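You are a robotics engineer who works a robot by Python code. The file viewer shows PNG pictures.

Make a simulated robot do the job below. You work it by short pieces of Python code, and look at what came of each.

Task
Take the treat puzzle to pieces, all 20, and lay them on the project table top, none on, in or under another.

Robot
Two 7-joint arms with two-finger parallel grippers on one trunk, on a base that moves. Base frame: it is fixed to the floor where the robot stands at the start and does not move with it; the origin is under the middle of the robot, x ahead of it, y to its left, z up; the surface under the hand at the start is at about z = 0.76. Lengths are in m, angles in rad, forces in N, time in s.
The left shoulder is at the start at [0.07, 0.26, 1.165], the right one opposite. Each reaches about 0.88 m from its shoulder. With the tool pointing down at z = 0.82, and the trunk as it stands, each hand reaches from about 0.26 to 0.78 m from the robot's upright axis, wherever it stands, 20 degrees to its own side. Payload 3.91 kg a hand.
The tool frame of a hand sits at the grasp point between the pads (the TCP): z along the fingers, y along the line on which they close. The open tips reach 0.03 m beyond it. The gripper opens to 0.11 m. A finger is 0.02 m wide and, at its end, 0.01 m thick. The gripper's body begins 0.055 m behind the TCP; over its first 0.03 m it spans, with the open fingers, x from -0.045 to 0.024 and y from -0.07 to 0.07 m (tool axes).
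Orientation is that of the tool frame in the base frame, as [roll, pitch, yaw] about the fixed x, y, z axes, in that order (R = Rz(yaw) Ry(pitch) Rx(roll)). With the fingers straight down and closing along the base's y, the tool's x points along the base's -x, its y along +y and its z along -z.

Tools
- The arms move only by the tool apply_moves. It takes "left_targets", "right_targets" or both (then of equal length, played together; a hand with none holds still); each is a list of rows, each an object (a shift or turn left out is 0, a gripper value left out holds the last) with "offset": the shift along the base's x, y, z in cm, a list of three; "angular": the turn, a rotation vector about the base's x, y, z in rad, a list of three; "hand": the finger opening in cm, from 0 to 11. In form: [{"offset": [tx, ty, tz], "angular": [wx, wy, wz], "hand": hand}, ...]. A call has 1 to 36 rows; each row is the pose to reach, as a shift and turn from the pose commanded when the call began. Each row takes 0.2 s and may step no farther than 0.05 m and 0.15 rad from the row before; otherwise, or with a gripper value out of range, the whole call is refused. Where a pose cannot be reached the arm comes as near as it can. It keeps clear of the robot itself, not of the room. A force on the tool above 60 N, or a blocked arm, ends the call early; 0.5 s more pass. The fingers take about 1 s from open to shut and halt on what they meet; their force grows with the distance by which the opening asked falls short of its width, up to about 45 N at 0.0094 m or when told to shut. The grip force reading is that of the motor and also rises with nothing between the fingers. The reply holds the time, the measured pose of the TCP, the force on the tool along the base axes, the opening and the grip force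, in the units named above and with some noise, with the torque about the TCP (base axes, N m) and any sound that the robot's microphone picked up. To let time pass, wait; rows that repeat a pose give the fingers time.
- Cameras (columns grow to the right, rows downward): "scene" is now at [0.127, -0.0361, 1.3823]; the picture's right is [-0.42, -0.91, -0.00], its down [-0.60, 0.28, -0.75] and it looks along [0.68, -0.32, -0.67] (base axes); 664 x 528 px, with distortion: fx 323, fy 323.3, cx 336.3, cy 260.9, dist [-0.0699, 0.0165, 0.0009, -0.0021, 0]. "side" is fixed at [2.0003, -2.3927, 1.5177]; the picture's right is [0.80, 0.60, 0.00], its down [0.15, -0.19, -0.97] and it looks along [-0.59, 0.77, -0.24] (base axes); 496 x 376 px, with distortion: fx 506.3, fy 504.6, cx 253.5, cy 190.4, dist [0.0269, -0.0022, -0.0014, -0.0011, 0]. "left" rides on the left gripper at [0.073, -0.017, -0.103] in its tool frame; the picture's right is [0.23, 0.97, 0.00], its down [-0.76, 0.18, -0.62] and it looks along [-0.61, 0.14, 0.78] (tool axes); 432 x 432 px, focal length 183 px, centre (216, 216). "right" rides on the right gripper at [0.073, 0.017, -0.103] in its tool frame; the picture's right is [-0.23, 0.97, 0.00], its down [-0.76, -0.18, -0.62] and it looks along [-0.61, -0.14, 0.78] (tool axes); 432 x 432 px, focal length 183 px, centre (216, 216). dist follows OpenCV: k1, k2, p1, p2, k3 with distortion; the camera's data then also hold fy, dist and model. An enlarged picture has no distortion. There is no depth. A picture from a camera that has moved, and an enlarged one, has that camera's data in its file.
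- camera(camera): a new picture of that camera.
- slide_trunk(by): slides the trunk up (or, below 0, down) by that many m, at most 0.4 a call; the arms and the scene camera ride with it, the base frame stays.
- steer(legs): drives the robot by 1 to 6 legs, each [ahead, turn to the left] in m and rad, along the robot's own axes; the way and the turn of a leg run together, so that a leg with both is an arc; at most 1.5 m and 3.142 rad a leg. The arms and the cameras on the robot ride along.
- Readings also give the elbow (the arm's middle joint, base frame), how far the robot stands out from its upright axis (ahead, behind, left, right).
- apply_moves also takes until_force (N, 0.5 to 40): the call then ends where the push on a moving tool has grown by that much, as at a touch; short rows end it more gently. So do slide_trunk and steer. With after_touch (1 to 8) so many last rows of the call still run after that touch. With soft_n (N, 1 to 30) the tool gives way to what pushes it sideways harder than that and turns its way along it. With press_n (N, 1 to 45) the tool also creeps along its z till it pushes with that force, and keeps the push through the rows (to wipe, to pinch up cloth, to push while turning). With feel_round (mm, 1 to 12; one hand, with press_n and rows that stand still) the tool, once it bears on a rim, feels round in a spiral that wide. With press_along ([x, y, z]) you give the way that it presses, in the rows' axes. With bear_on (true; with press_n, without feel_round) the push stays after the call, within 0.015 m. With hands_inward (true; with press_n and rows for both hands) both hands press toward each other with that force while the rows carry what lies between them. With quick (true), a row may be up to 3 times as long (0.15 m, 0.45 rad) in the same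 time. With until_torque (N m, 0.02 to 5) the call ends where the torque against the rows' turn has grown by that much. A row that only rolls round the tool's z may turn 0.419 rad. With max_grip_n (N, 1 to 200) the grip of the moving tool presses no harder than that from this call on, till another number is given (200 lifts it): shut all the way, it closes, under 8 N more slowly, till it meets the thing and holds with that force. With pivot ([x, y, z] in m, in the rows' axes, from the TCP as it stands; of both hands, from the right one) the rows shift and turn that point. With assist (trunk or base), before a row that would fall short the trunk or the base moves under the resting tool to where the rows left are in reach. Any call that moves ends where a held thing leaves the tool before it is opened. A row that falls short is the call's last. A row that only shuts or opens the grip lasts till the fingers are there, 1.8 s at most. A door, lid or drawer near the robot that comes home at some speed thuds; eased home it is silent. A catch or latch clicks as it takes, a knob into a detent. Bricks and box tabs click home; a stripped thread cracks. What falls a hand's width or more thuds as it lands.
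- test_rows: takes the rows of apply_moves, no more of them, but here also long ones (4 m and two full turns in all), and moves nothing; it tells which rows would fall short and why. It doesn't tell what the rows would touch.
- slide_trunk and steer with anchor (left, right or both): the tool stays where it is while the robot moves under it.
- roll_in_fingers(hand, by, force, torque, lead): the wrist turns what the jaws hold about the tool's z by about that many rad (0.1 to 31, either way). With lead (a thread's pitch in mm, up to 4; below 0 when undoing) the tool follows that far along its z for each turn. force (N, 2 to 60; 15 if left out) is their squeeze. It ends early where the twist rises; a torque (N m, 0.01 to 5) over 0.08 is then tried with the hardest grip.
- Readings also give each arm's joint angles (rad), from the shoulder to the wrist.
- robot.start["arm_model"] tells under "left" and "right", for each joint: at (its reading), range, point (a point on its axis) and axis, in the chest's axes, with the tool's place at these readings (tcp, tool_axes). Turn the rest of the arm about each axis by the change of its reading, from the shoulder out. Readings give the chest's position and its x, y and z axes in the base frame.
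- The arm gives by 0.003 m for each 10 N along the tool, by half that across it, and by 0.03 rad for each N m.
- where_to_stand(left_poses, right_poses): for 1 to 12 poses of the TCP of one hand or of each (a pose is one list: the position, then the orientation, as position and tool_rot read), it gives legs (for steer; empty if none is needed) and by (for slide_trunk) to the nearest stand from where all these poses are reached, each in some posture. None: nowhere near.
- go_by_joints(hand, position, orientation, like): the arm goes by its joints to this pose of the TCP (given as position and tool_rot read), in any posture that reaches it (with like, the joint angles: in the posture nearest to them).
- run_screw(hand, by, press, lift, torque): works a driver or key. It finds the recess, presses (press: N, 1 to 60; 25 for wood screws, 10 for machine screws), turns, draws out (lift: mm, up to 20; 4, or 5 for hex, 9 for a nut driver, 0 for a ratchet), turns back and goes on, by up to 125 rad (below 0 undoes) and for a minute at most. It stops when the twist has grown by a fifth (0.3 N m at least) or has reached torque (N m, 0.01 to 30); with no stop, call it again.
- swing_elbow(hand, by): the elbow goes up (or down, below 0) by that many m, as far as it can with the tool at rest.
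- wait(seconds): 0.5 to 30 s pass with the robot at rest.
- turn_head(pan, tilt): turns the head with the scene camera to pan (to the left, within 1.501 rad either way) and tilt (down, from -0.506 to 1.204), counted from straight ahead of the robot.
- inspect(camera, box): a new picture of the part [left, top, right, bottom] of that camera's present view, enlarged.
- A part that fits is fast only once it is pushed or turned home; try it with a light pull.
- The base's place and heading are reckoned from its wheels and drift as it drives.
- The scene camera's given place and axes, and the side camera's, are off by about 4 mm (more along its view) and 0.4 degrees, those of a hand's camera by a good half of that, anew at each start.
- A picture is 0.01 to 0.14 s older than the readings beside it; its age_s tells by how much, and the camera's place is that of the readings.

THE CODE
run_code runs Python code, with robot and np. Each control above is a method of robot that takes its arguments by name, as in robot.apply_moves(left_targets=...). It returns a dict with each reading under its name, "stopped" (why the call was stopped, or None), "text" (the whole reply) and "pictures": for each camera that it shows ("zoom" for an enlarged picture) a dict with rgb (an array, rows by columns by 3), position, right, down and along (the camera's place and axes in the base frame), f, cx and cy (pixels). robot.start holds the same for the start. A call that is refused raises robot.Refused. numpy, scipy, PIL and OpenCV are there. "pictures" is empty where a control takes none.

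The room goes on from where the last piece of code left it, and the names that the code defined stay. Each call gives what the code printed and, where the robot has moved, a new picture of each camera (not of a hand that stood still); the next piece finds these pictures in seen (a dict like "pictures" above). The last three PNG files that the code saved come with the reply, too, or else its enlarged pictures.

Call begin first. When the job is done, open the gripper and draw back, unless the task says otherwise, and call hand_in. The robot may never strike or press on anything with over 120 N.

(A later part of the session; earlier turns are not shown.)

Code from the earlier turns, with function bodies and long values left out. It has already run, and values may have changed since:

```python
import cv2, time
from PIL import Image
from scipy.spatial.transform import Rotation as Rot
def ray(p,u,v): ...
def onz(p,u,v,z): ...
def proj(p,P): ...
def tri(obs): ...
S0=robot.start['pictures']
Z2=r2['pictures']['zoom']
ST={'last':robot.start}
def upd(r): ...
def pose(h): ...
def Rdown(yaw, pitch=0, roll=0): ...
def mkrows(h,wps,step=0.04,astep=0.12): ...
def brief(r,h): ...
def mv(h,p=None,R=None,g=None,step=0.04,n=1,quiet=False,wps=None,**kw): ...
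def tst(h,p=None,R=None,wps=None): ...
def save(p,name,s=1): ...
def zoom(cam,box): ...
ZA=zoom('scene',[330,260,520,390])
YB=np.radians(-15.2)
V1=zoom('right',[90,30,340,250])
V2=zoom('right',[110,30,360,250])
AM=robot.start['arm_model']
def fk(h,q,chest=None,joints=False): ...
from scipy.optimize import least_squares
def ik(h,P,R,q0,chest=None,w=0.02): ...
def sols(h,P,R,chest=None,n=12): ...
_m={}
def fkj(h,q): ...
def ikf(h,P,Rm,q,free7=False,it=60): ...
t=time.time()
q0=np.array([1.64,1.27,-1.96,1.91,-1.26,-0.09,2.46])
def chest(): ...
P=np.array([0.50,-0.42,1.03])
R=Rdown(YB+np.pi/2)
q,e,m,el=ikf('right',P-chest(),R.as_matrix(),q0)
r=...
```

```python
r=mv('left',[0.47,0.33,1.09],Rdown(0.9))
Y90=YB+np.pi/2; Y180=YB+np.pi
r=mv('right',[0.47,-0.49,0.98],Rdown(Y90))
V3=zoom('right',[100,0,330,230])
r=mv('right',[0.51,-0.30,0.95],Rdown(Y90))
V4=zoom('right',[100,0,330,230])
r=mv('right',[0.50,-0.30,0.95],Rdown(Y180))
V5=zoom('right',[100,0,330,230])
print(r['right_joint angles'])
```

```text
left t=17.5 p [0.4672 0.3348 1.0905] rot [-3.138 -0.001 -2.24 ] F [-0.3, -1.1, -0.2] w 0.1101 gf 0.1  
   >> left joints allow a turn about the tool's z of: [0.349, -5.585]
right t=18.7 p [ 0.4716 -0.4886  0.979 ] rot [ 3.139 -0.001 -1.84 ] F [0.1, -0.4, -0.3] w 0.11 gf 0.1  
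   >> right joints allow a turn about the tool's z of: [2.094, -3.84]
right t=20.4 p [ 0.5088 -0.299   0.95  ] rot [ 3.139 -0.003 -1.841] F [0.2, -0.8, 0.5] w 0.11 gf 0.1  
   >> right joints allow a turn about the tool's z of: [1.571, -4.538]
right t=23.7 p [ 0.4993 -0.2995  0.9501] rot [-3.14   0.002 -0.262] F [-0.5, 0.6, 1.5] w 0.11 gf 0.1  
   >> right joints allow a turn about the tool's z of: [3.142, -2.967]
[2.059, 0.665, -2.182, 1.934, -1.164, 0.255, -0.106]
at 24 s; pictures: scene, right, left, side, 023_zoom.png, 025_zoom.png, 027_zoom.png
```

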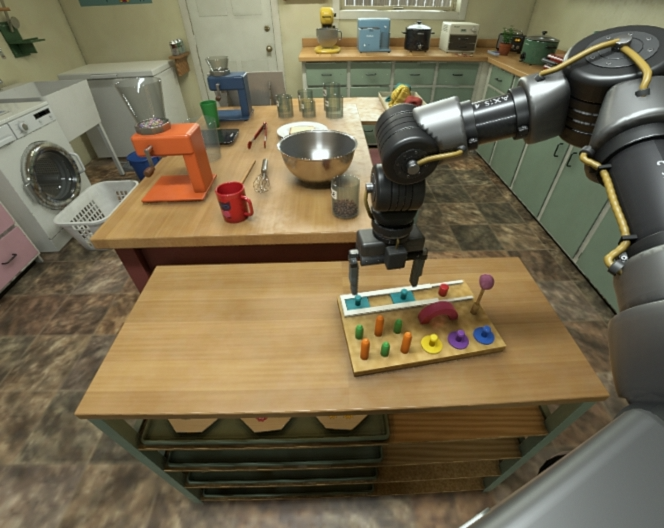

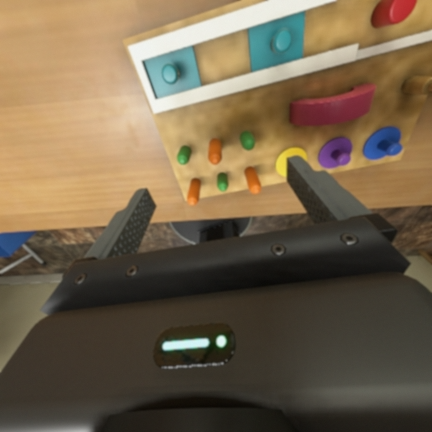

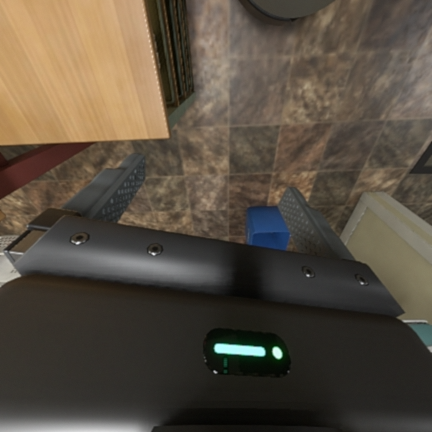

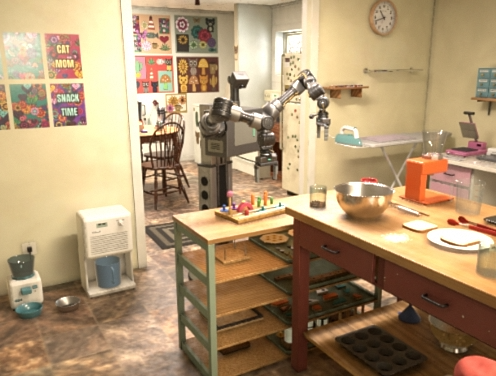

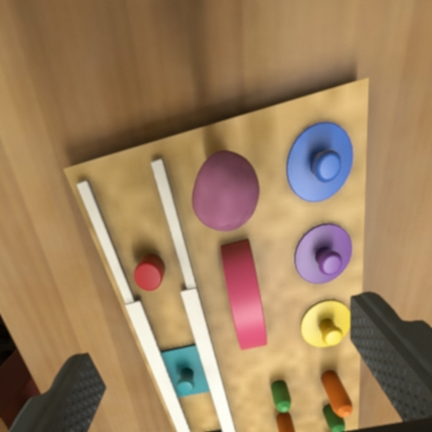

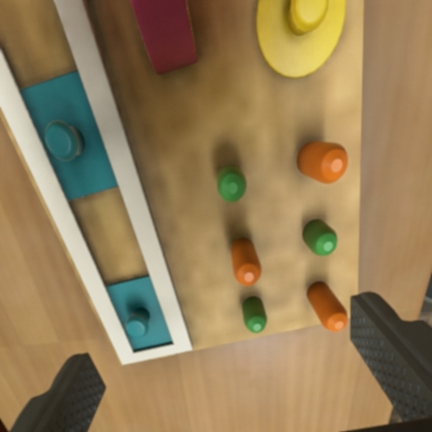

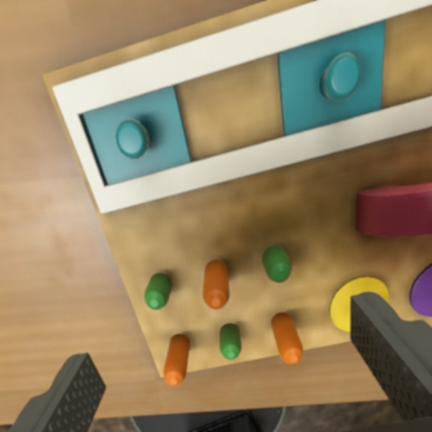

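```python
OBS={
'NR':[(V1,75,99),(V3,368.5,78),(Z2,31,122),(ZA,610,335)],
'NL':[(V2,281,42),(Z2,404,137),(ZA,81,418)],
'FR':[(V1,166,326),(V3,64,169),(ZA,458,103)],
'FL':[(V5,43,76),(ZA,24,160)],
'railFL':[(V2,284,303),(V4,123,365),(V5,52,88),(ZA,35,155)],
'railNL':[(V2,282,244),(V4,192,350),(V5,102,213),(ZA,50,222)],
'blue':[(V1,130,141),(V3,327,165),(ZA,541,270)],
'purple':[(V1,215,118),(V3,330,262),(ZA,449,283)],
'yellow':[(V1,308,91),(V2,50,167),(V3,333,337),(V4,311,8),(ZA,354,298)],
'red':[(V1,226,296),(V3,148,278),(ZA,389,125)],
's1':[(V2,134,316),(V3,185,385),(V4,59,141),(V5,345,76),(ZA,251,140)],
's2':[(V2,248,294),(V4,136,327),(V5,130,139),(ZA,94,160)],
'o1':[(V2,261,110),(V4,338,324),(V5,174,381),(ZA,120,306)],
'g1':[(V2,189,127),(V4,327,243),(V5,231,353),(ZA,188,318)],
'o2':[(V2,122,149),(V3,345,413),(V4,337,165),(V5,292,358),(ZA,266,285)],
'g2':[(V2,260,194),(V4,257,325),(V5,154,303),(ZA,99,259)],
'o3':[(V2,204,216),(V4,249,276),(V5,216,301),(ZA,169,228)],
'g3':[(V1,401,156),(V2,149,220),(V4,233,188),(V5,280,273),(ZA,233,240)],
'ball':[(V1,132,276),(V3,225,191),(ZA,538,110)],
}
for k,o in OBS.items(): print(k,*tri([x for x in o if x[0] is not ZA]) if len(o)>2 else '', tri(o))
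def corr(p,d):
    q=dict(p); M=np.array([p['right'],p['down'],p['along']]).T
    M2=M@Rot.from_rotvec(d[3:]).as_matrix()
    q['position']=np.array(p['position'])+M@d[:3]; q['right'],q['down'],q['along']=M2.T
    return q
keys=list(OBS); X0=np.array([tri(OBS[k])[0] for k in keys])
def res(x):
    dh,ds=x[:6],x[6:12]; X=x[12:].reshape(-1,3); out=[dh[:3]/0.0025,dh[3:]/0.004,ds[:3]/0.005,ds[3:]/0.007]
    for k,P in zip(keys,X):
        for p,u,v in OBS[k]:
            out.append((proj(corr(p,ds if p is ZA else dh),P)-[u,v])/1.2)
    return np.concatenate(out)
s=least_squares(res,np.r_[np.zeros(12),X0.ravel()],loss='soft_l1')
DH,DS=s.x[:6],s.x[6:12]; print(DH,DS,np.sqrt(np.mean(s.fun**2)))
PT=dict(zip(keys,s.x[12:].reshape(-1,3)))
a=PT['NL']-PT['NR']; print(np.degrees(np.arctan2(a[1],a[0])),np.linalg.norm(a)); 
a[2]=0;a/=np.linalg.norm(a); EA=a; EB=np.array([a[1],-a[0],0]); O=PT['NR']*[1,1,0]
def toB(P): d=np.array(P)-O; return np.array([d@EA,d@EB,P[2]])
def frB(a,b,z): return O+a*EA+b*EB+[0,0,z]
for k in keys: print(k,PT[k],toB(PT[k]))
```

```text
NR [ 0.3347 -0.5326  0.7781] [0.0018, 0.0021, 0.0026] (array([ 0.3321, -0.5343,  0.7796]), [0.0037, 0.0054, 0.002, 0.0098])
NL [ 0.4265 -0.2006  0.775 ] [0.0009, 0.0009] (array([ 0.4217, -0.2057,  0.7823]), [0.0057, 0.0021, 0.0073])
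FR [ 0.5428 -0.5895  0.7743] [0.0012, 0.0012] (array([ 0.5329, -0.588 ,  0.7868]), [0.005, 0.0063, 0.0099])
FL (array([ 0.6261, -0.2627,  0.7789]), [0.0083, 0.0083])
railFL [ 0.6246 -0.2608  0.7871] [0.0008, 0.0007, 0.0007] (array([ 0.6175, -0.265 ,  0.7945]), [0.0036, 0.003, 0.0058, 0.0111])
railNL [ 0.5621 -0.2434  0.7855] [0.0008, 0.001, 0.0003] (array([ 0.5577, -0.2478,  0.7917]), [0.0036, 0.0033, 0.0049, 0.0104])
blue [ 0.377  -0.5045  0.8018] [0.0018, 0.0018] (array([ 0.3746, -0.507 ,  0.8098]), [0.0038, 0.006, 0.0087])
purple [ 0.3942 -0.4423  0.8004] [0.0011, 0.0011] (array([ 0.3914, -0.4469,  0.8118]), [0.0046, 0.0055, 0.0086])
yellow [ 0.4105 -0.3826  0.8099] [0.0022, 0.0013, 0.0026, 0.0009] (array([ 0.4086, -0.3846,  0.811 ]), [0.0036, 0.0019, 0.0045, 0.0023, 0.0102])
red [ 0.5251 -0.5012  0.8049] [0.0011, 0.0011] (array([ 0.517 , -0.5028,  0.8146]), [0.0042, 0.0057, 0.0084])
s1 [ 0.5518 -0.4025  0.8097] [0.0011, 0.0011, 0.0014, 0.0003] (array([ 0.5498, -0.4043,  0.8097]), [0.0029, 0.0033, 0.0016, 0.0029, 0.0099])
s2 [ 0.5837 -0.2899  0.8066] [0.0002, 0.001, 0.0012] (array([ 0.5792, -0.293 ,  0.8115]), [0.0035, 0.0019, 0.005, 0.0098])
o1 [ 0.4484 -0.2354  0.8373] [0.0003, 0.0007, 0.0005] (array([ 0.4469, -0.239 ,  0.8404]), [0.0036, 0.0022, 0.0038, 0.0091])
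g1 [ 0.4361 -0.2791  0.8119] [0.0007, 0.0013, 0.0009] (array([ 0.435 , -0.2819,  0.8149]), [0.0035, 0.0013, 0.0038, 0.0083])
o2 [ 0.4259 -0.3224  0.8398] [0.001, 0.0025, 0.0021, 0.0011] (array([ 0.424 , -0.3245,  0.8398]), [0.0022, 0.0046, 0.001, 0.0037, 0.0101])
g2 [ 0.5001 -0.2499  0.815 ] [0.0006, 0.0014, 0.0012] (array([ 0.4976, -0.2532,  0.8178]), [0.0037, 0.0016, 0.0046, 0.0095])
o3 [ 0.4882 -0.2935  0.8377] [0.0004, 0.0007, 0.0006] (array([ 0.486 , -0.2959,  0.8384]), [0.0033, 0.0022, 0.0037, 0.009])
g3 [ 0.4763 -0.336   0.816 ] [0.0018, 0.0002, 0.0016, 0.0011] (array([ 0.4744, -0.338 ,  0.8171]), [0.0033, 0.0026, 0.0013, 0.0038, 0.0099])
ball [ 0.4416 -0.5323  0.8819] [0.001, 0.001] (array([ 0.4373, -0.5341,  0.8869]), [0.0042, 0.0054, 0.0089])
[-0.0017  0.0017  0.0007 -0.0015  0.0099  0.0005] [ 0.0001 -0.0001  0.0025  0.0083 -0.016   0.0046] 0.7514563707590989
74.69453195172156 0.3405214296082646
NR [ 0.3374 -0.5303  0.7819] [0.     0.     0.7819]
NL [ 0.4273 -0.2019  0.7816] [0.3405 0.     0.7816]
FR [ 0.5406 -0.5852  0.7833] [0.0008 0.2104 0.7833]
FL [ 0.629  -0.2571  0.7828] [0.3405 0.2091 0.7828]
railFL [ 0.62   -0.2615  0.7958] [0.3339 0.2016 0.7958]
railNL [ 0.5595 -0.245   0.7947] [0.3338 0.1389 0.7947]
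blue [ 0.38   -0.5034  0.8119] [0.0373 0.034  0.8119]
purple [ 0.3962 -0.4436  0.8125] [0.0992 0.0339 0.8125]
yellow [ 0.412  -0.3819  0.8135] [0.1629 0.0328 0.8135]
red [ 0.524  -0.4994  0.8114] [0.0791 0.1718 0.8114]
s1 [ 0.5508 -0.4004  0.8142] [0.1817 0.1716 0.8142]
s2 [ 0.5807 -0.2896  0.8153] [0.2964 0.1712 0.8153]
o1 [ 0.4494 -0.2373  0.8444] [0.3122 0.0307 0.8444]
g1 [ 0.4381 -0.2797  0.821 ] [0.2683 0.031  0.821 ]
o2 [ 0.4263 -0.3225  0.8443] [0.224  0.0309 0.8443]
g2 [ 0.4996 -0.2508  0.8219] [0.3124 0.0827 0.8219]
o3 [ 0.4882 -0.2934  0.8432] [0.2684 0.0829 0.8432]
g3 [ 0.4768 -0.3357  0.8212] [0.2245 0.0831 0.8212]
ball [ 0.4425 -0.5308  0.887 ] [0.0273 0.1015 0.887 ]
at 24 s; pictures: none, as the robot has not moved
```

```python
def C(p,cam): return corr(p,DS if cam=='scene' else DH)
sc=C(S0['scene'],'scene')
for uv in [(76,414),(608,398),(517,257),(156,266)]:
    P=onz(sc,*uv,0.76); print('table',P,toB(P))
YB=np.arctan2(EA[1],EA[0])-np.pi/2; Y90=YB+np.pi/2; Y180=YB+np.pi
r=mv('right',frB(0.45,0.06,0.93),Rdown(Y180),g=0.02)
r=mv('right',frB(0.45,0.06,0.815))
r=mv('right',frB(0.45,0.06,0.775),step=0.002,until_force=2.5)
r=upd(robot.wait(seconds=0.5));brief(r,'right')
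ZT=zoom('scene',[240,290,340,370])
p,_=pose('right')
r=mv('right',p+[0,0,0.03])
```

```text
table [0.5807 0.3314 0.76  ] [0.8954 0.0072 0.76  ]
table [ 0.1607 -0.646   0.76  ] [-0.1582 -0.1399  0.76  ]
table [ 0.5619 -0.8195  0.76  ] [-0.2196  0.2929  0.76  ]
table [0.9855 0.1678 0.76  ] [0.8444 0.4408 0.76  ]
right t=25.2 p [ 0.5157 -0.1134  0.9306] rot [ 3.139  0.002 -0.263] F [-0.3, -0.3, 0.7] w 0.0205 gf 0.1  
   >> right joints allow a turn about the tool's z of: [2.793, -3.316]
right t=26.3 p [ 0.5146 -0.1129  0.8151] rot [ 3.141  0.002 -0.263] F [1.0, -0.2, -0.5] w 0.0205 gf 0.1  
   >> right joints allow a turn about the tool's z of: [2.967, -3.316]
right t=29.9 p [ 0.5119 -0.1115  0.7899] rot [-3.141  0.003 -0.264] F [0.0, -0.3, -0.3] w 0.0205 gf 0.0 STOP: stopped in row 15 (right hand): the force on the tool changed by as much as was asked; the commanded pose now lies on the row's line, as far along as the tool got
   >> right joints allow a turn about the tool's z of: [2.967, -3.316]
   >> stopped in row 15 (right hand): the force on the tool changed by as much as was asked; the commanded pose now lies on the row's line, as far along as the tool got
right t=30.4 p [ 0.5119 -0.1115  0.7899] rot [-3.141  0.003 -0.264] F [0.2, -0.3, 0.0] w 0.0204 gf 0.0  
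right t=31.0 p [ 0.5115 -0.1129  0.8203] rot [-3.141  0.001 -0.264] F [1.3, 0.2, -0.1] w 0.0205 gf 0.1  
   >> right joints allow a turn about the tool's z of: [2.967, -3.316]
at 31 s; pictures: scene, right, side, 033_zoom.png
```

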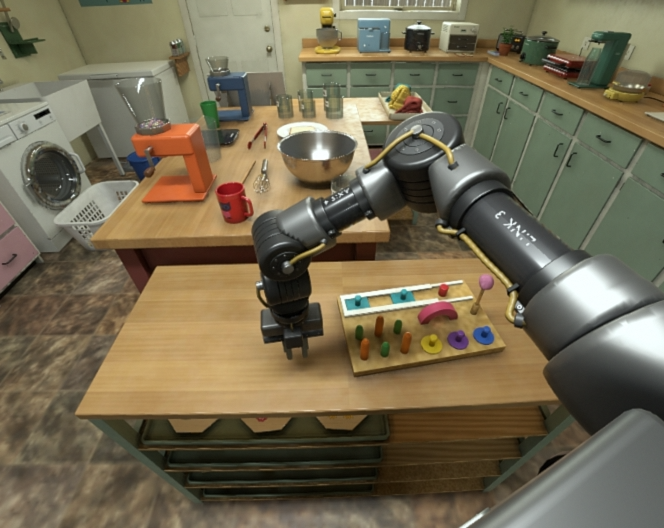

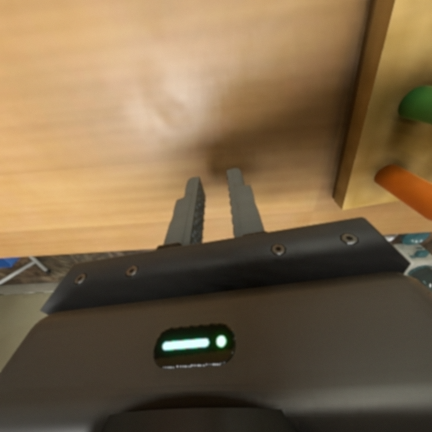

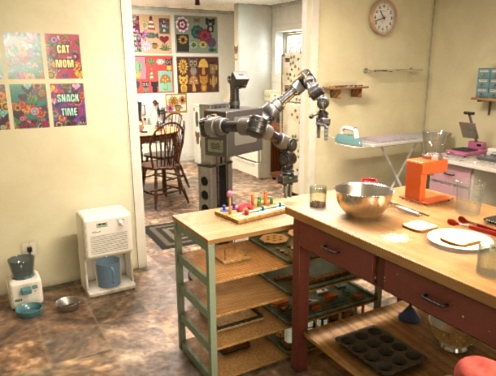

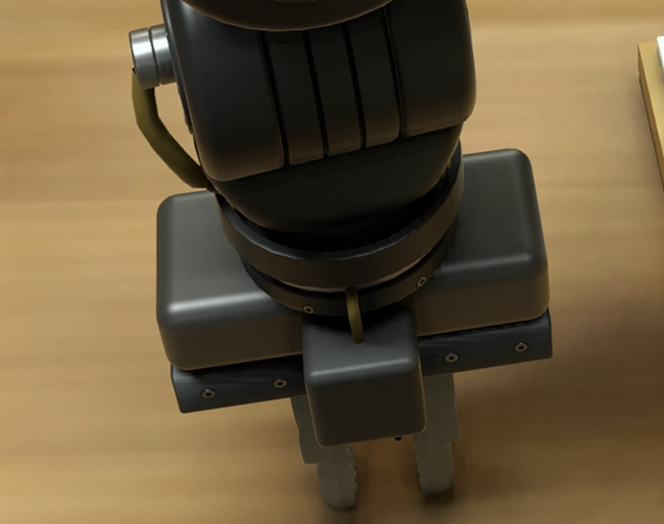

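```python
CMD={}
def setcmd(h,r=None):
    CMD[h]=pose(h)
setcmd('right');setcmd('left')
def mkrows(h,wps,step=0.04,astep=0.12):
    p0,R0=CMD[h]; rows=[]; p,R=p0,R0
    for w in wps:
        P=p if w.get('p') is None else np.array(w['p'],float); Q=R if w.get('R') is None else w['R']
        dv=(Q*R.inv()).as_rotvec()
        n=max(1,int(np.ceil(max(np.linalg.norm(P-p)/w.get('step',step),np.linalg.norm(dv)/astep)-1e-6)),w.get('n',1))
        for i in range(1,n+1):
            t=i/n; pi=p+(P-p)*t; Ri=Rot.from_rotvec(dv*t)*R
            row={'offset':[float(x) for x in (pi-p0)*100],'angular':[float(x) for x in (Ri*R0.inv()).as_rotvec()]}
            if w.get('g') is not None: row['hand']=float(w['g']*100)
            rows.append(row)
        p,R=P,Q
    ST['end']=(p,R)
    return rows
def brief(r,h):
    p=np.array(r[h+'_position']); R=Rot.from_euler('xyz',r[h+'_tool_rot'])
    print(h[0],'t=%.1f'%r['time'],'B',toB(p),'err',((p-CMD[h][0])*1000).round(1),'aerr',(R*CMD[h][1].inv()).as_rotvec().round(3),'F',r[h+'_force'],'w',r[h+'_grip_width'],'gf',r[h+'_grasp_force'])
    known=('time','left_','right_','trunk travel','robot x','stands out','chest','head pan','right joints allow','left joints allow')
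    for l in r['text'].split('\n'):
        if l.strip() and not l.startswith(known): print('   >>',l[:200])
def mv(h,p=None,R=None,g=None,step=0.04,n=1,quiet=False,wps=None,**kw):
    rows=mkrows(h,wps or [dict(p=p,R=R,g=g,n=n)],step); end=ST['end']; p0,R0=CMD[h]
    assert len(rows)<=36,len(rows)
    r=upd(robot.apply_moves(**{h+'_targets':rows},**kw))
    short='out of reach' in r['text']
    if r['stopped'] or short or 'soft_n' in kw or 'press_n' in kw:
        pm,Rm=pose(h); d=end[0]-p0; L=np.linalg.norm(d)
        if wps is None and L>1e-4 and 'until_force' in kw and not short:
            t=np.clip((pm-p0)@d/L**2,0,1); CMD[h]=(p0+t*d,Rot.from_rotvec(t*(end[1]*R0.inv()).as_rotvec())*R0)
        else: CMD[h]=(pm,Rm)
    else: CMD[h]=end
    if not quiet or r['stopped'] or short: brief(r,h)
    if short: raise RuntimeError('short')
    return r
def settle(h,tol=0.0007,it=3):
    # in free air: bring the measured pose onto the wanted one
    P,R=CMD[h]
    for i in range(it):
        r=upd(robot.wait(seconds=0.5)); pm,Rm=pose(h)
        ea=np.linalg.norm((Rm*R.inv()).as_rotvec())
        if np.linalg.norm(pm-P)<tol and ea<0.006: break
        CMD[h]=(pm,Rm if ea>=0.006 else R); mv(h,P,R,n=2,quiet=True)
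    brief(ST['last'],h)
H='right'
mv(H,frB(0.45,0.06,0.91),Rdown(Y180),g=0.032)
mv(H,frB(0.3123,0.0308,0.91))
settle(H)
mv(H,frB(0.3123,0.0308,0.882),step=0.02)
settle(H)
W1=zoom('right',[150,100,280,230])
from PIL import ImageDraw
def mark(p,pts,name,s=1):
    im=Image.fromarray(p['rgb'].astype(np.uint8)); im=im.resize((int(im.width*s),int(im.height*s)),Image.LANCZOS); d=ImageDraw.Draw(im)
    for P in pts:
        u,v=(proj(p,P)+0.5)*s-0.5; d.line([u-4,v,u+4,v],fill=(255,0,255)); d.line([u,v-4,u,v+4],fill=(255,0,255))
    im.save(name)
def tips(h):
    p,R=pose(h); w=ST['last'][h+'_grip_width']
    return [p+R.apply([x,y*w/2,0.03]) for x in (-.01,.01) for y in (-1,1)]
mark(C(W1,'right'),[PT[k] for k in ('o1','g1','g2','o3')]+tips(H),'a.png',1.5)
```

```text
r t=32.1 B [0.4496 0.0594 0.9102] err [-0.7 -0.3  0.2] aerr [ 0.001 -0.    -0.004] F [-1.5, -0.4, -1.3] w 0.0324 gf 0.0
r t=33.4 B [0.3133 0.0299 0.9077] err [-0.6  1.3 -2.3] aerr [ 0.002 -0.001 -0.004] F [-0.6, -0.6, -0.4] w 0.0324 gf 0.1
r t=37.3 B [0.3126 0.0325 0.9101] err [ 1.8 -0.1  0.1] aerr [ 0.001 -0.    -0.004] F [1.0, 0.5, 0.0] w 0.0324 gf 0.0
r t=38.2 B [0.3115 0.0322 0.8819] err [ 1.2 -1.1 -0.1] aerr [ 0.001  0.002 -0.004] F [-0.3, 1.1, -0.1] w 0.0324 gf 0.2
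r t=42.0 B [0.3116 0.0303 0.8808] err [-0.6 -0.5 -1.2] aerr [ 0.001 -0.    -0.004] F [0.9, 0.7, 0.1] w 0.0324 gf 0.0
at 42 s; pictures: scene, right, side, a.png
```

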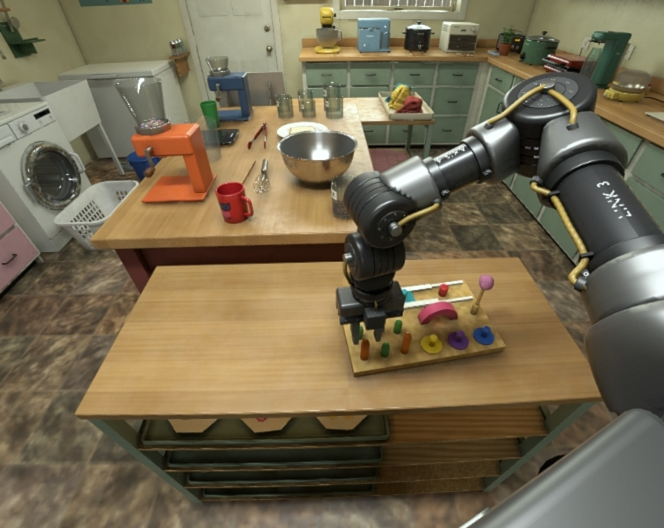

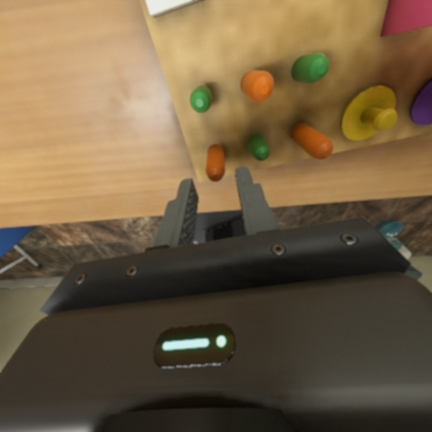

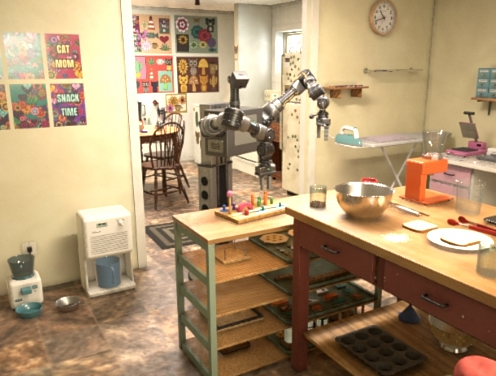

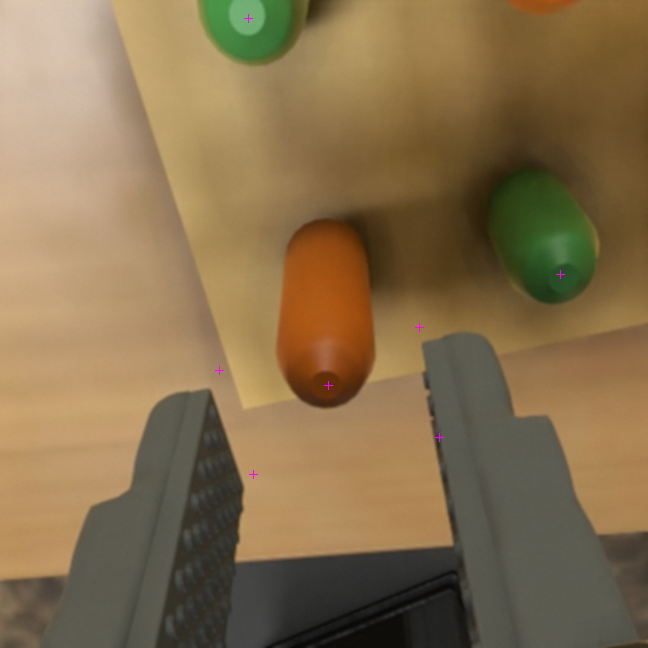

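```python
for i in range(4):
    r=upd(robot.wait(seconds=0.5)); brief(r,H)
mv(H,frB(0.3123,0.0308,0.836),step=0.012)
r=upd(robot.wait(seconds=0.5)); brief(r,H)
mv(H,g=0.0,n=2,max_grip_n=15)
r=upd(robot.wait(seconds=1)); brief(r,H); print(r['right_moment'])
```

```text
r t=42.5 B [0.3118 0.0306 0.8807] err [-0.3 -0.4 -1.3] aerr [ 0.001 -0.    -0.004] F [-0.2, 0.6, -0.2] w 0.0324 gf 0.0
r t=43.0 B [0.3119 0.0306 0.8807] err [-0.3 -0.3 -1.3] aerr [ 0.001 -0.    -0.004] F [-0.5, -1.1, 0.9] w 0.0324 gf 0.1
r t=43.5 B [0.3119 0.0306 0.8807] err [-0.3 -0.3 -1.3] aerr [ 0.001 -0.    -0.004] F [0.4, -0.4, 0.3] w 0.0324 gf 0.1
r t=44.0 B [0.3119 0.0306 0.8807] err [-0.3 -0.3 -1.3] aerr [ 0.001 -0.    -0.004] F [1.3, -0.2, -0.1] w 0.0324 gf 0.1
r t=45.2 B [0.3114 0.0322 0.8351] err [ 1.1 -1.2 -0.9] aerr [-0.001  0.002 -0.004] F [-0.6, -0.8, 0.3] w 0.0324 gf 0.2
r t=45.7 B [0.3107 0.0313 0.8359] err [ 0.1 -1.6 -0.1] aerr [ 0.001 -0.    -0.004] F [-0.2, 0.2, 0.0] w 0.0324 gf 0.1
r t=47.5 B [0.3111 0.0308 0.8355] err [-0.3 -1.1 -0.5] aerr [ 0.004  0.    -0.005] F [0.9, 0.8, 0.4] w 0.0174 gf 12.3
r t=48.5 B [0.311  0.0308 0.8355] err [-0.3 -1.2 -0.5] aerr [ 0.006 -0.001 -0.005] F [0.6, 3.2, -0.8] w 0.0174 gf 12.1
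[0.14, -0.04, -0.01]
at 49 s; pictures: scene, right, side
```

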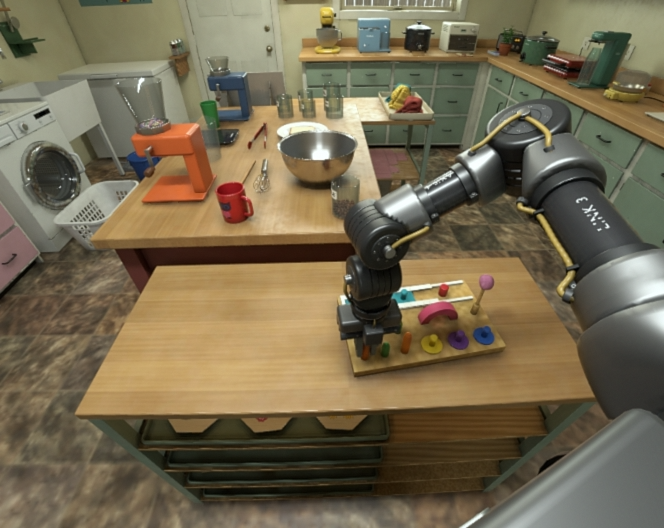

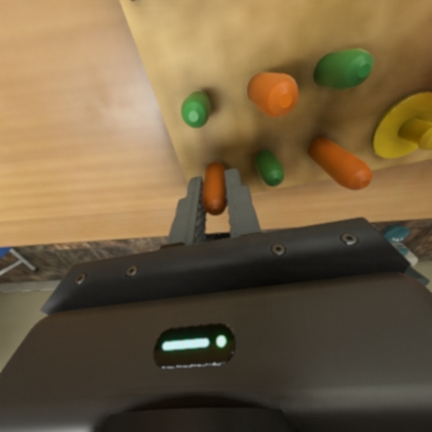

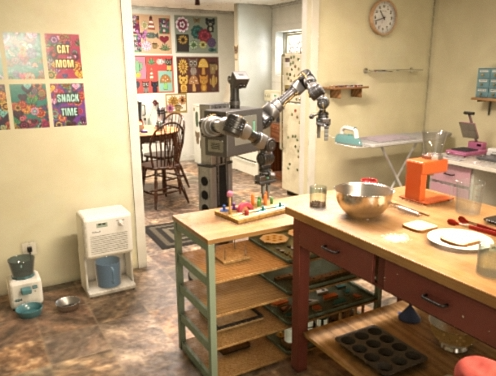

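```python
def rel(h,d,**kw): return mv(h,CMD[h][0]+np.array(d,float),**kw)
def wt(s=0.5,h='right',quiet=False):
    r=upd(robot.wait(seconds=s))
    if not quiet: brief(r,h)
    return r
rel(H,EA*0.0012,n=2); wt()
rel(H,[0,0,0.006],step=0.002); wt()
rel(H,[0,0,0.010],step=0.003); wt()
z1=zoom('right',[150,100,280,230])
z2=zoom('side',[215,175,300,235])
```

```text
r t=49.0 B [0.3114 0.0311 0.8354] err [-0.2 -2.1 -0.6] aerr [ 0.002  0.001 -0.005] F [0.5, -0.8, -0.7] w 0.0174 gf 12.6
r t=49.5 B [0.3118 0.031  0.8354] err [-0.2 -1.7 -0.6] aerr [ 0.001 -0.    -0.004] F [1.1, -2.5, 0.5] w 0.0174 gf 12.6
r t=50.4 B [0.3122 0.0315 0.8393] err [ 0.4 -1.4 -2.7] aerr [-0.001  0.002 -0.004] F [0.6, -3.2, -8.2] w 0.0174 gf 12.6
r t=51.0 B [0.3123 0.0316 0.8393] err [ 0.5 -1.4 -2.7] aerr [-0.001  0.002 -0.004] F [-0.1, -2.5, -6.9] w 0.0174 gf 12.1
r t=52.1 B [0.3128 0.0302 0.8527] err [-0.7 -0.5  0.7] aerr [ 0.001  0.003 -0.005] F [0.5, 0.2, 0.4] w 0.0174 gf 12.4
   >> heard: pop
r t=52.6 B [0.3127 0.0303 0.8526] err [-0.6 -0.6  0.6] aerr [ 0.001  0.003 -0.005] F [0.2, 0.3, 0.0] w 0.0174 gf 12.5
at 53 s; pictures: scene, right, side, 068_zoom.png, 069_zoom.png
```

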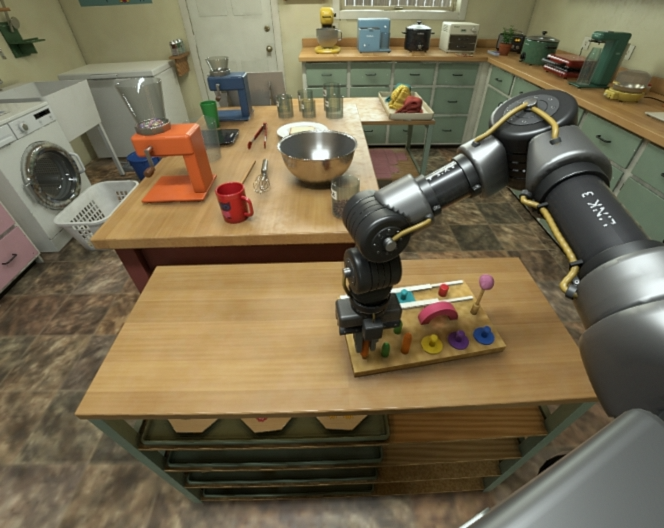

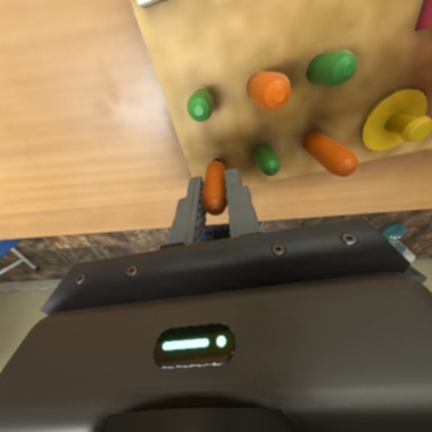

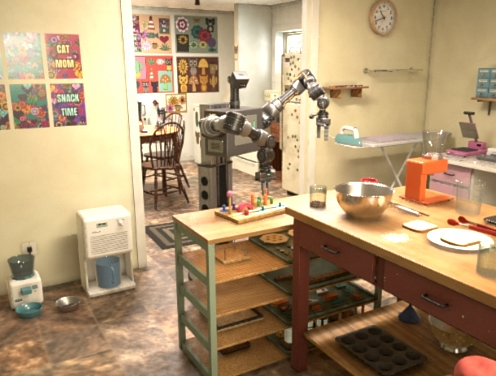

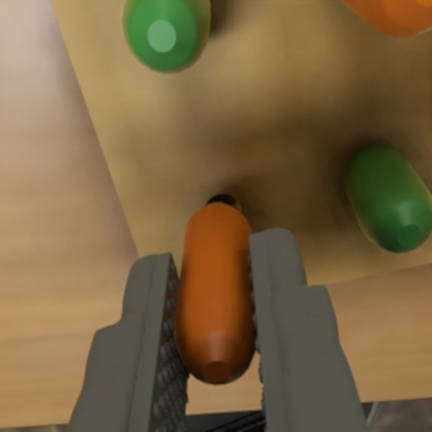

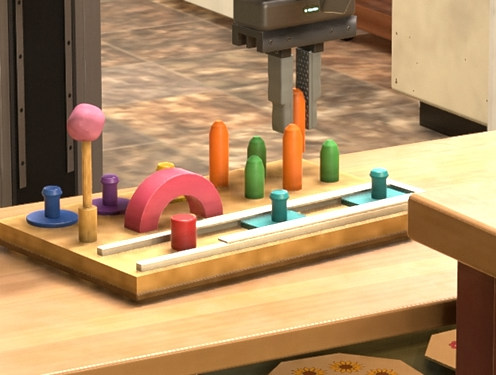

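```python
rel(H,[0,0,0.06],step=0.02)
mv(H,frB(0.45,0.04,0.912)); wt()
p,_=pose(H)
uv=proj(robot.start['pictures']['side'],p-[0,0,0.02]); z2=zoom('side',[uv[0]-41,uv[1]-31,uv[0]+41,uv[1]+31])
uv=proj(sc,p-[0,0,0.03]); z3=zoom('scene',[uv[0]-55,uv[1]-44,uv[0]+55,uv[1]+44])
z4=zoom('scene',[325,275,455,385])
```

```text
r t=53.6 B [0.314  0.0307 0.9126] err [0.1 0.5 0.6] aerr [ 0.001  0.003 -0.005] F [0.1, -0.1, -0.8] w 0.0174 gf 12.6
r t=55.1 B [0.449  0.0392 0.914 ] err [-1.  -0.7  2. ] aerr [ 0.001  0.003 -0.005] F [-0.3, -0.5, -0.1] w 0.0174 gf 13.0
r t=55.6 B [0.4492 0.0389 0.9138] err [-1.2 -0.5  1.8] aerr [ 0.001  0.003 -0.005] F [-0.2, 0.5, -0.5] w 0.0174 gf 12.0
at 56 s; pictures: scene, right, side, 074_zoom.png, 075_zoom.png, 076_zoom.png
```

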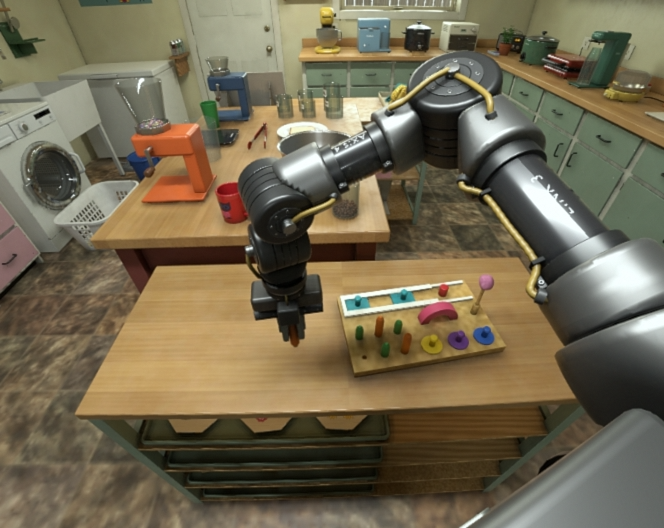

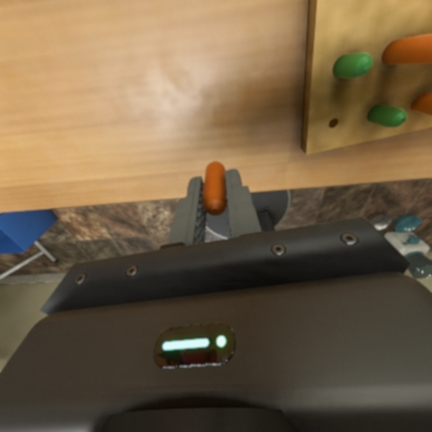

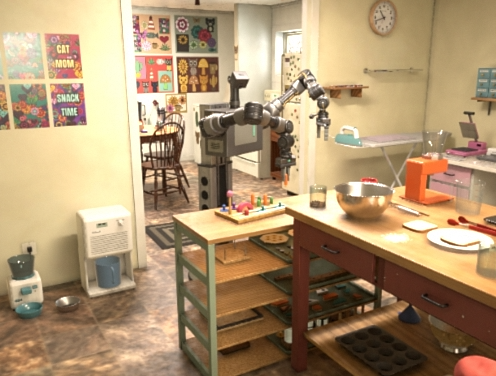

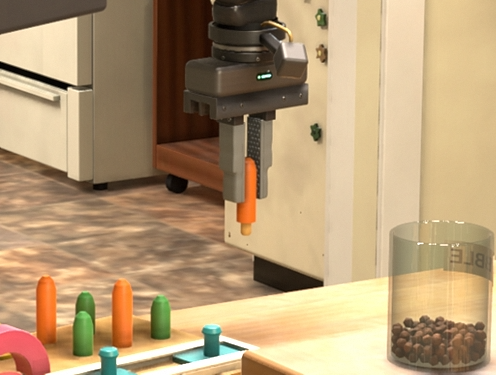

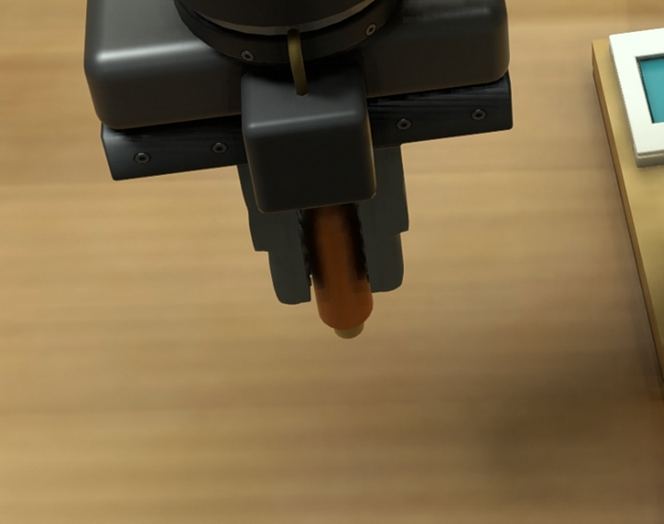

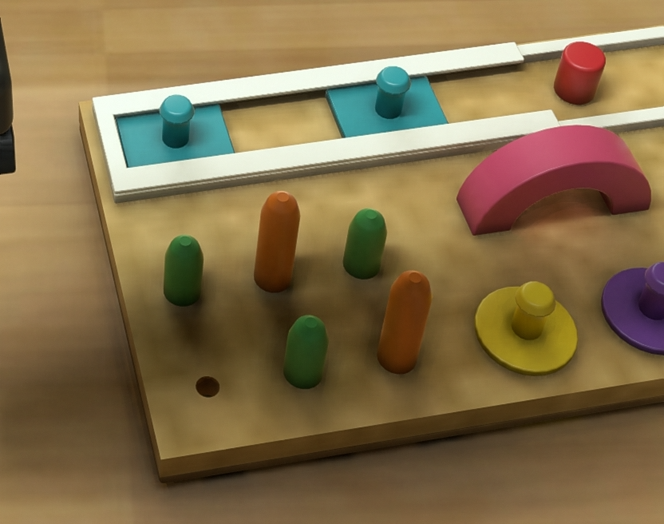

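```python
TZ=0.76
def tcp_for(P,R,off): return np.array(P)-R.apply(off)
PIT=np.radians(50)
Rt=Rdown(Y180,PIT)
for a in (0.44,0.5,0.56,0.62,0.68):
  for b in (0.24,0.30):
    P=tcp_for(frB(a,b,TZ+0.004),Rt,[0,0,0.066])
    q,e,m,el=ikf('right',P-chest(),Rt.as_matrix(),ST['last']['right_joint angles']); print(a,b,q.round(2),round(e,4),round(m,2),el+chest())
P=tcp_for(frB(0.56,0.28,TZ+0.012),Rt,[0,0,0.066]); print(toB(P))
tst(H,wps=[dict(p=P+[0,0,0.06],R=Rt),dict(p=P)])
```

```text
0.44 0.24 [ 1.47  0.21 -2.03  1.57 -1.17 -0.97  0.11] 0.0 0.3 [ 0.4423 -0.3097  1.1158]
0.44 0.3 [ 1.39  0.28 -1.88  1.38 -0.92 -0.94 -0.35] 0.0 0.54 [ 0.4335 -0.3369  1.0918]
0.5 0.24 [ 1.44  0.07 -1.98  1.39 -1.19 -0.93  0.06] 0.0 0.28 [ 0.4441 -0.2563  1.1048]
0.5 0.3 [ 1.37  0.13 -1.84  1.2  -0.94 -0.92 -0.38] 0.0 0.52 [ 0.4393 -0.2785  1.0828]
0.56 0.24 [ 1.35 -0.04 -1.8   1.17 -1.16 -0.99 -0.15] 0.0 0.31 [ 0.4354 -0.2143  1.0752]
0.56 0.3 [ 1.32 -0.02 -1.74  0.97 -0.89 -0.92 -0.53] 0.0 0.38 [ 0.434  -0.2209  1.0669]
0.62 0.24 [ 1.23 -0.14 -1.57  0.94 -0.96 -1.13 -0.56] 0.0 0.26 [ 0.4177 -0.174   1.0408]
0.62 0.3 [ 1.22 -0.17 -1.54  0.69 -0.67 -0.98 -0.92] 0.0 0.23 [ 0.4154 -0.1634  1.0422]
0.68 0.24 [ 1.11 -0.28 -1.38  0.72 -0.46 -1.21 -1.19] 0.0 0.12 [ 0.3904 -0.1257  1.0131]
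0.68 0.3 [ 1.12 -0.4  -1.17  0.19 -0.   -0.9  -1.76] 0.0529 0.0 [ 0.3787 -0.0849  1.0311]
[0.56   0.2294 0.8144]
every row is in reach
at 56 s; pictures: scene, side
```

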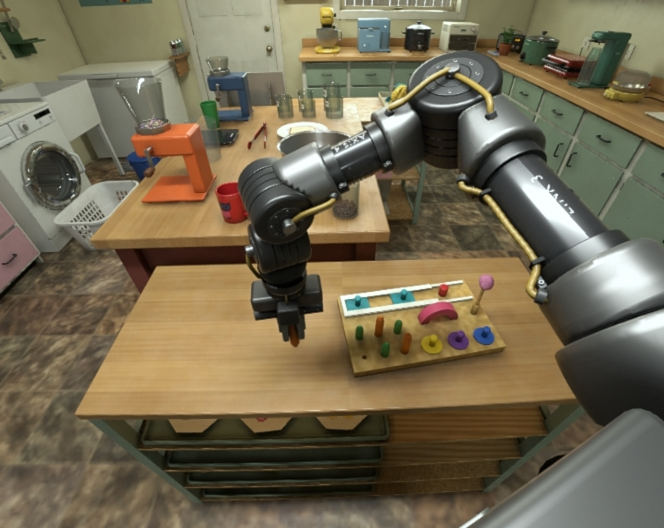

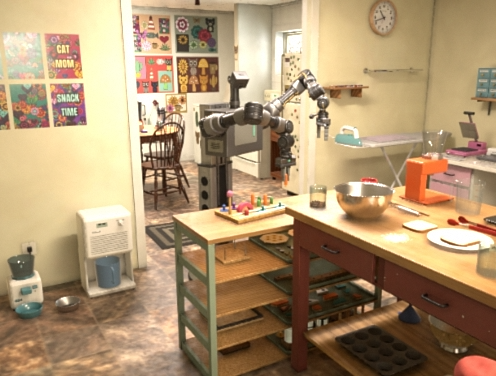

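```python
P=tcp_for(frB(0.57,0.28,TZ+0.012),Rt,[0,0,0.066])
mv(H,P+[0,0,0.06],Rt)
mv(H,P,step=0.015); wt()
mv(H,g=0.0,n=3,max_grip_n=4); wt()
def zat(cam,P,half):
    pc=robot.camera(camera=cam)['pictures'][cam]
    if cam in('scene','right'): pc=C(pc,cam)
    u,v=proj(pc,P); hh,ww=pc['rgb'].shape[:2]; hv=half*hh/ww
    u=np.clip(u,half,ww-half); v=np.clip(v,hv,hh-hv)
    z=zoom(cam,[u-half,v-hv,u+half,v+hv])
    return C(z,cam) if cam in('scene','right') else z
z1=zat('scene',P,60)
```

```text
r t=58.0 B [0.5677 0.2292 0.8741] err [-0.8 -2.2 -0.3] aerr [ 0.004 -0.003 -0.001] F [0.4, -0.2, 0.4] w 0.0174 gf 12.7
r t=59.2 B [0.5698 0.2291 0.8137] err [-0.3 -0.1 -0.7] aerr [ 0.004 -0.003 -0.001] F [0.6, 0.2, -0.5] w 0.0174 gf 12.4
r t=59.7 B [0.5699 0.229  0.8139] err [-0.4  0.  -0.5] aerr [ 0.006 -0.002 -0.002] F [-0.8, -0.1, -0.2] w 0.0174 gf 12.6
r t=60.3 B [0.57   0.2291 0.8139] err [-0.3  0.1 -0.5] aerr [ 0.005 -0.004 -0.003] F [-0.9, -0.8, -0.5] w 0.0177 gf 5.6
r t=60.8 B [0.5701 0.229  0.8138] err [-0.3  0.2 -0.6] aerr [ 0.005 -0.003 -0.001] F [-0.9, -1.0, 0.5] w 0.0177 gf 5.7
at 61 s; pictures: scene, right, side, 086_zoom.png
```

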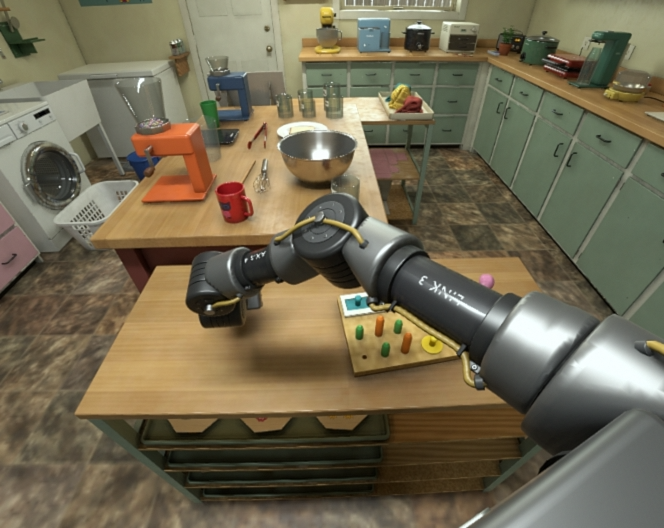

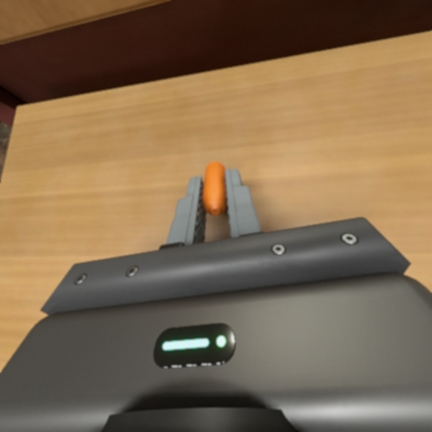

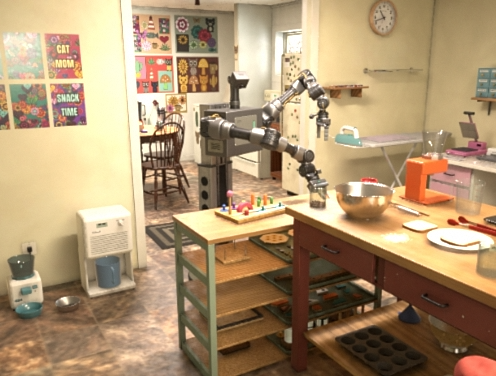

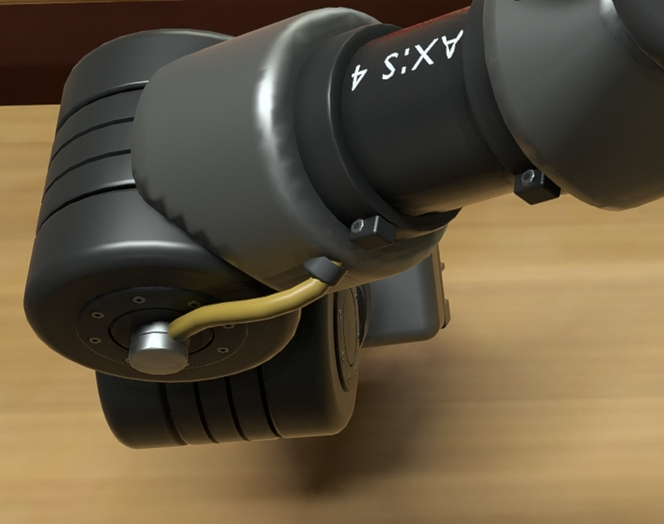

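```python
rel(H,np.array([0,0,-0.008]),step=0.003); wt()
rel(H,np.array([0,0,-0.009])-EB*0.008,step=0.002); wt()
rel(H,np.array([0,0,-0.008])-EB*0.006,step=0.002); wt()
z1=zoom('right',[160,110,270,220])
```

```text
r t=61.7 B [0.57   0.2295 0.8074] err [0.1 0.  1. ] aerr [ 0.005 -0.003 -0.001] F [0.3, 0.5, 0.8] w 0.0177 gf 6.0
r t=62.2 B [0.5701 0.2294 0.8075] err [-0.   0.1  1.1] aerr [ 0.005 -0.003 -0.001] F [0.3, -0.1, -0.5] w 0.0177 gf 5.8
r t=64.0 B [0.5701 0.2215 0.7975] err [0.1 0.1 0.1] aerr [ 0.005 -0.006  0.001] F [1.2, 0.2, 0.6] w 0.0177 gf 6.2
r t=64.5 B [0.5701 0.2214 0.7974] err [-0.   0.1 -0. ] aerr [ 0.006 -0.003 -0.001] F [0.8, 0.6, 0.9] w 0.0175 gf 6.2
r t=65.9 B [0.5703 0.2154 0.7911] err [0.1 0.3 1.7] aerr [ 0.004 -0.003 -0.002] F [-0.1, -0.6, 0.8] w 0.0175 gf 5.8
r t=66.4 B [0.5703 0.2154 0.7911] err [0.1 0.3 1.7] aerr [ 0.005 -0.003 -0.001] F [0.3, -0.5, 1.2] w 0.0175 gf 6.1
at 66 s; pictures: scene, right, side, 094_zoom.png
```

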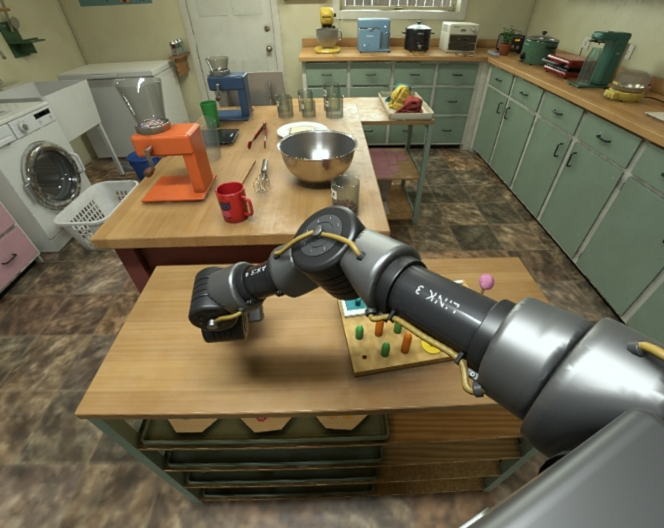

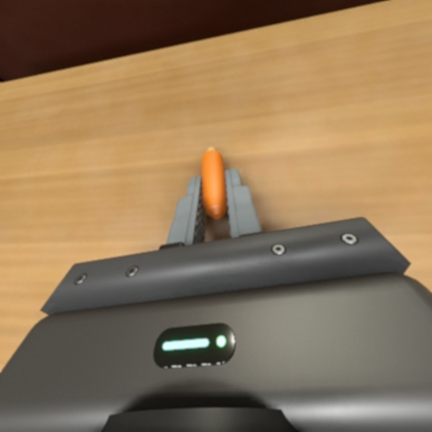

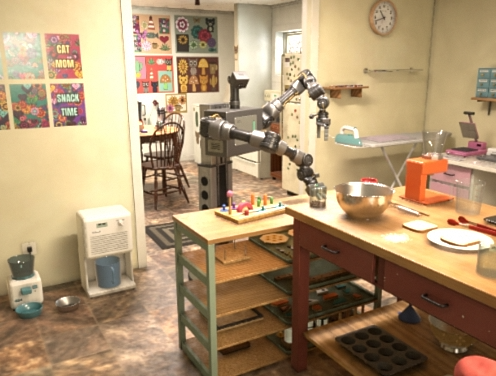

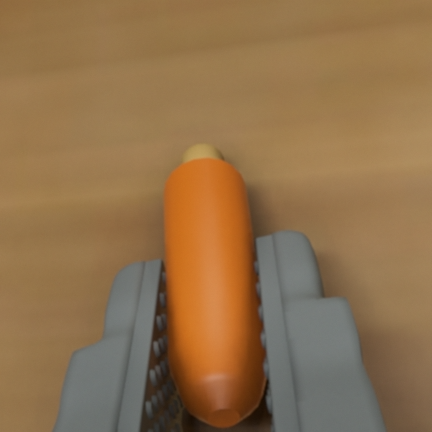

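```python
rel(H,np.array([0,0,-0.003]),step=0.001); wt()
mv(H,g=0.022,n=4); wt(1)
z1=zoom('right',[160,110,270,220])
mv(H,g=0.03,n=3); wt(1)
z2=zoom('right',[160,110,270,220])
wt(2)
z3=zoom('right',[160,110,270,220])
```

```text
r t=67.4 B [0.5701 0.215  0.7868] err [-0.3  0.2  0.4] aerr [ 0.004 -0.006  0.001] F [-0.8, -0.3, 0.8] w 0.0173 gf 6.3
r t=67.9 B [0.5702 0.215  0.7866] err [-0.3  0.3  0.2] aerr [ 0.004 -0.006  0.001] F [-0.3, 1.2, 2.1] w 0.0174 gf 6.4
r t=69.1 B [0.5705 0.2148 0.7866] err [-0.4  0.6  0.2] aerr [ 0.004 -0.006  0.001] F [-0.2, 1.2, 0.6] w 0.0215 gf 0.0
r t=70.1 B [0.5704 0.215  0.7866] err [-0.3  0.5  0.2] aerr [ 0.004 -0.006  0.001] F [-0.6, 1.1, 0.0] w 0.0215 gf 0.1
r t=71.1 B [0.5706 0.215  0.7866] err [-0.2  0.7  0.2] aerr [ 0.003 -0.005 -0.001] F [1.1, -0.4, 1.3] w 0.0306 gf 0.0
r t=72.1 B [0.5706 0.215  0.7866] err [-0.2  0.7  0.2] aerr [ 0.003 -0.005 -0.001] F [-0.1, 0.3, 1.1] w 0.0306 gf 0.0
r t=74.1 B [0.5706 0.215  0.7866] err [-0.2  0.7  0.2] aerr [ 0.003 -0.005 -0.001] F [0.0, 0.8, 1.4] w 0.0306 gf 0.0
at 74 s; pictures: scene, right, side, 100_zoom.png, 103_zoom.png, 105_zoom.png
```

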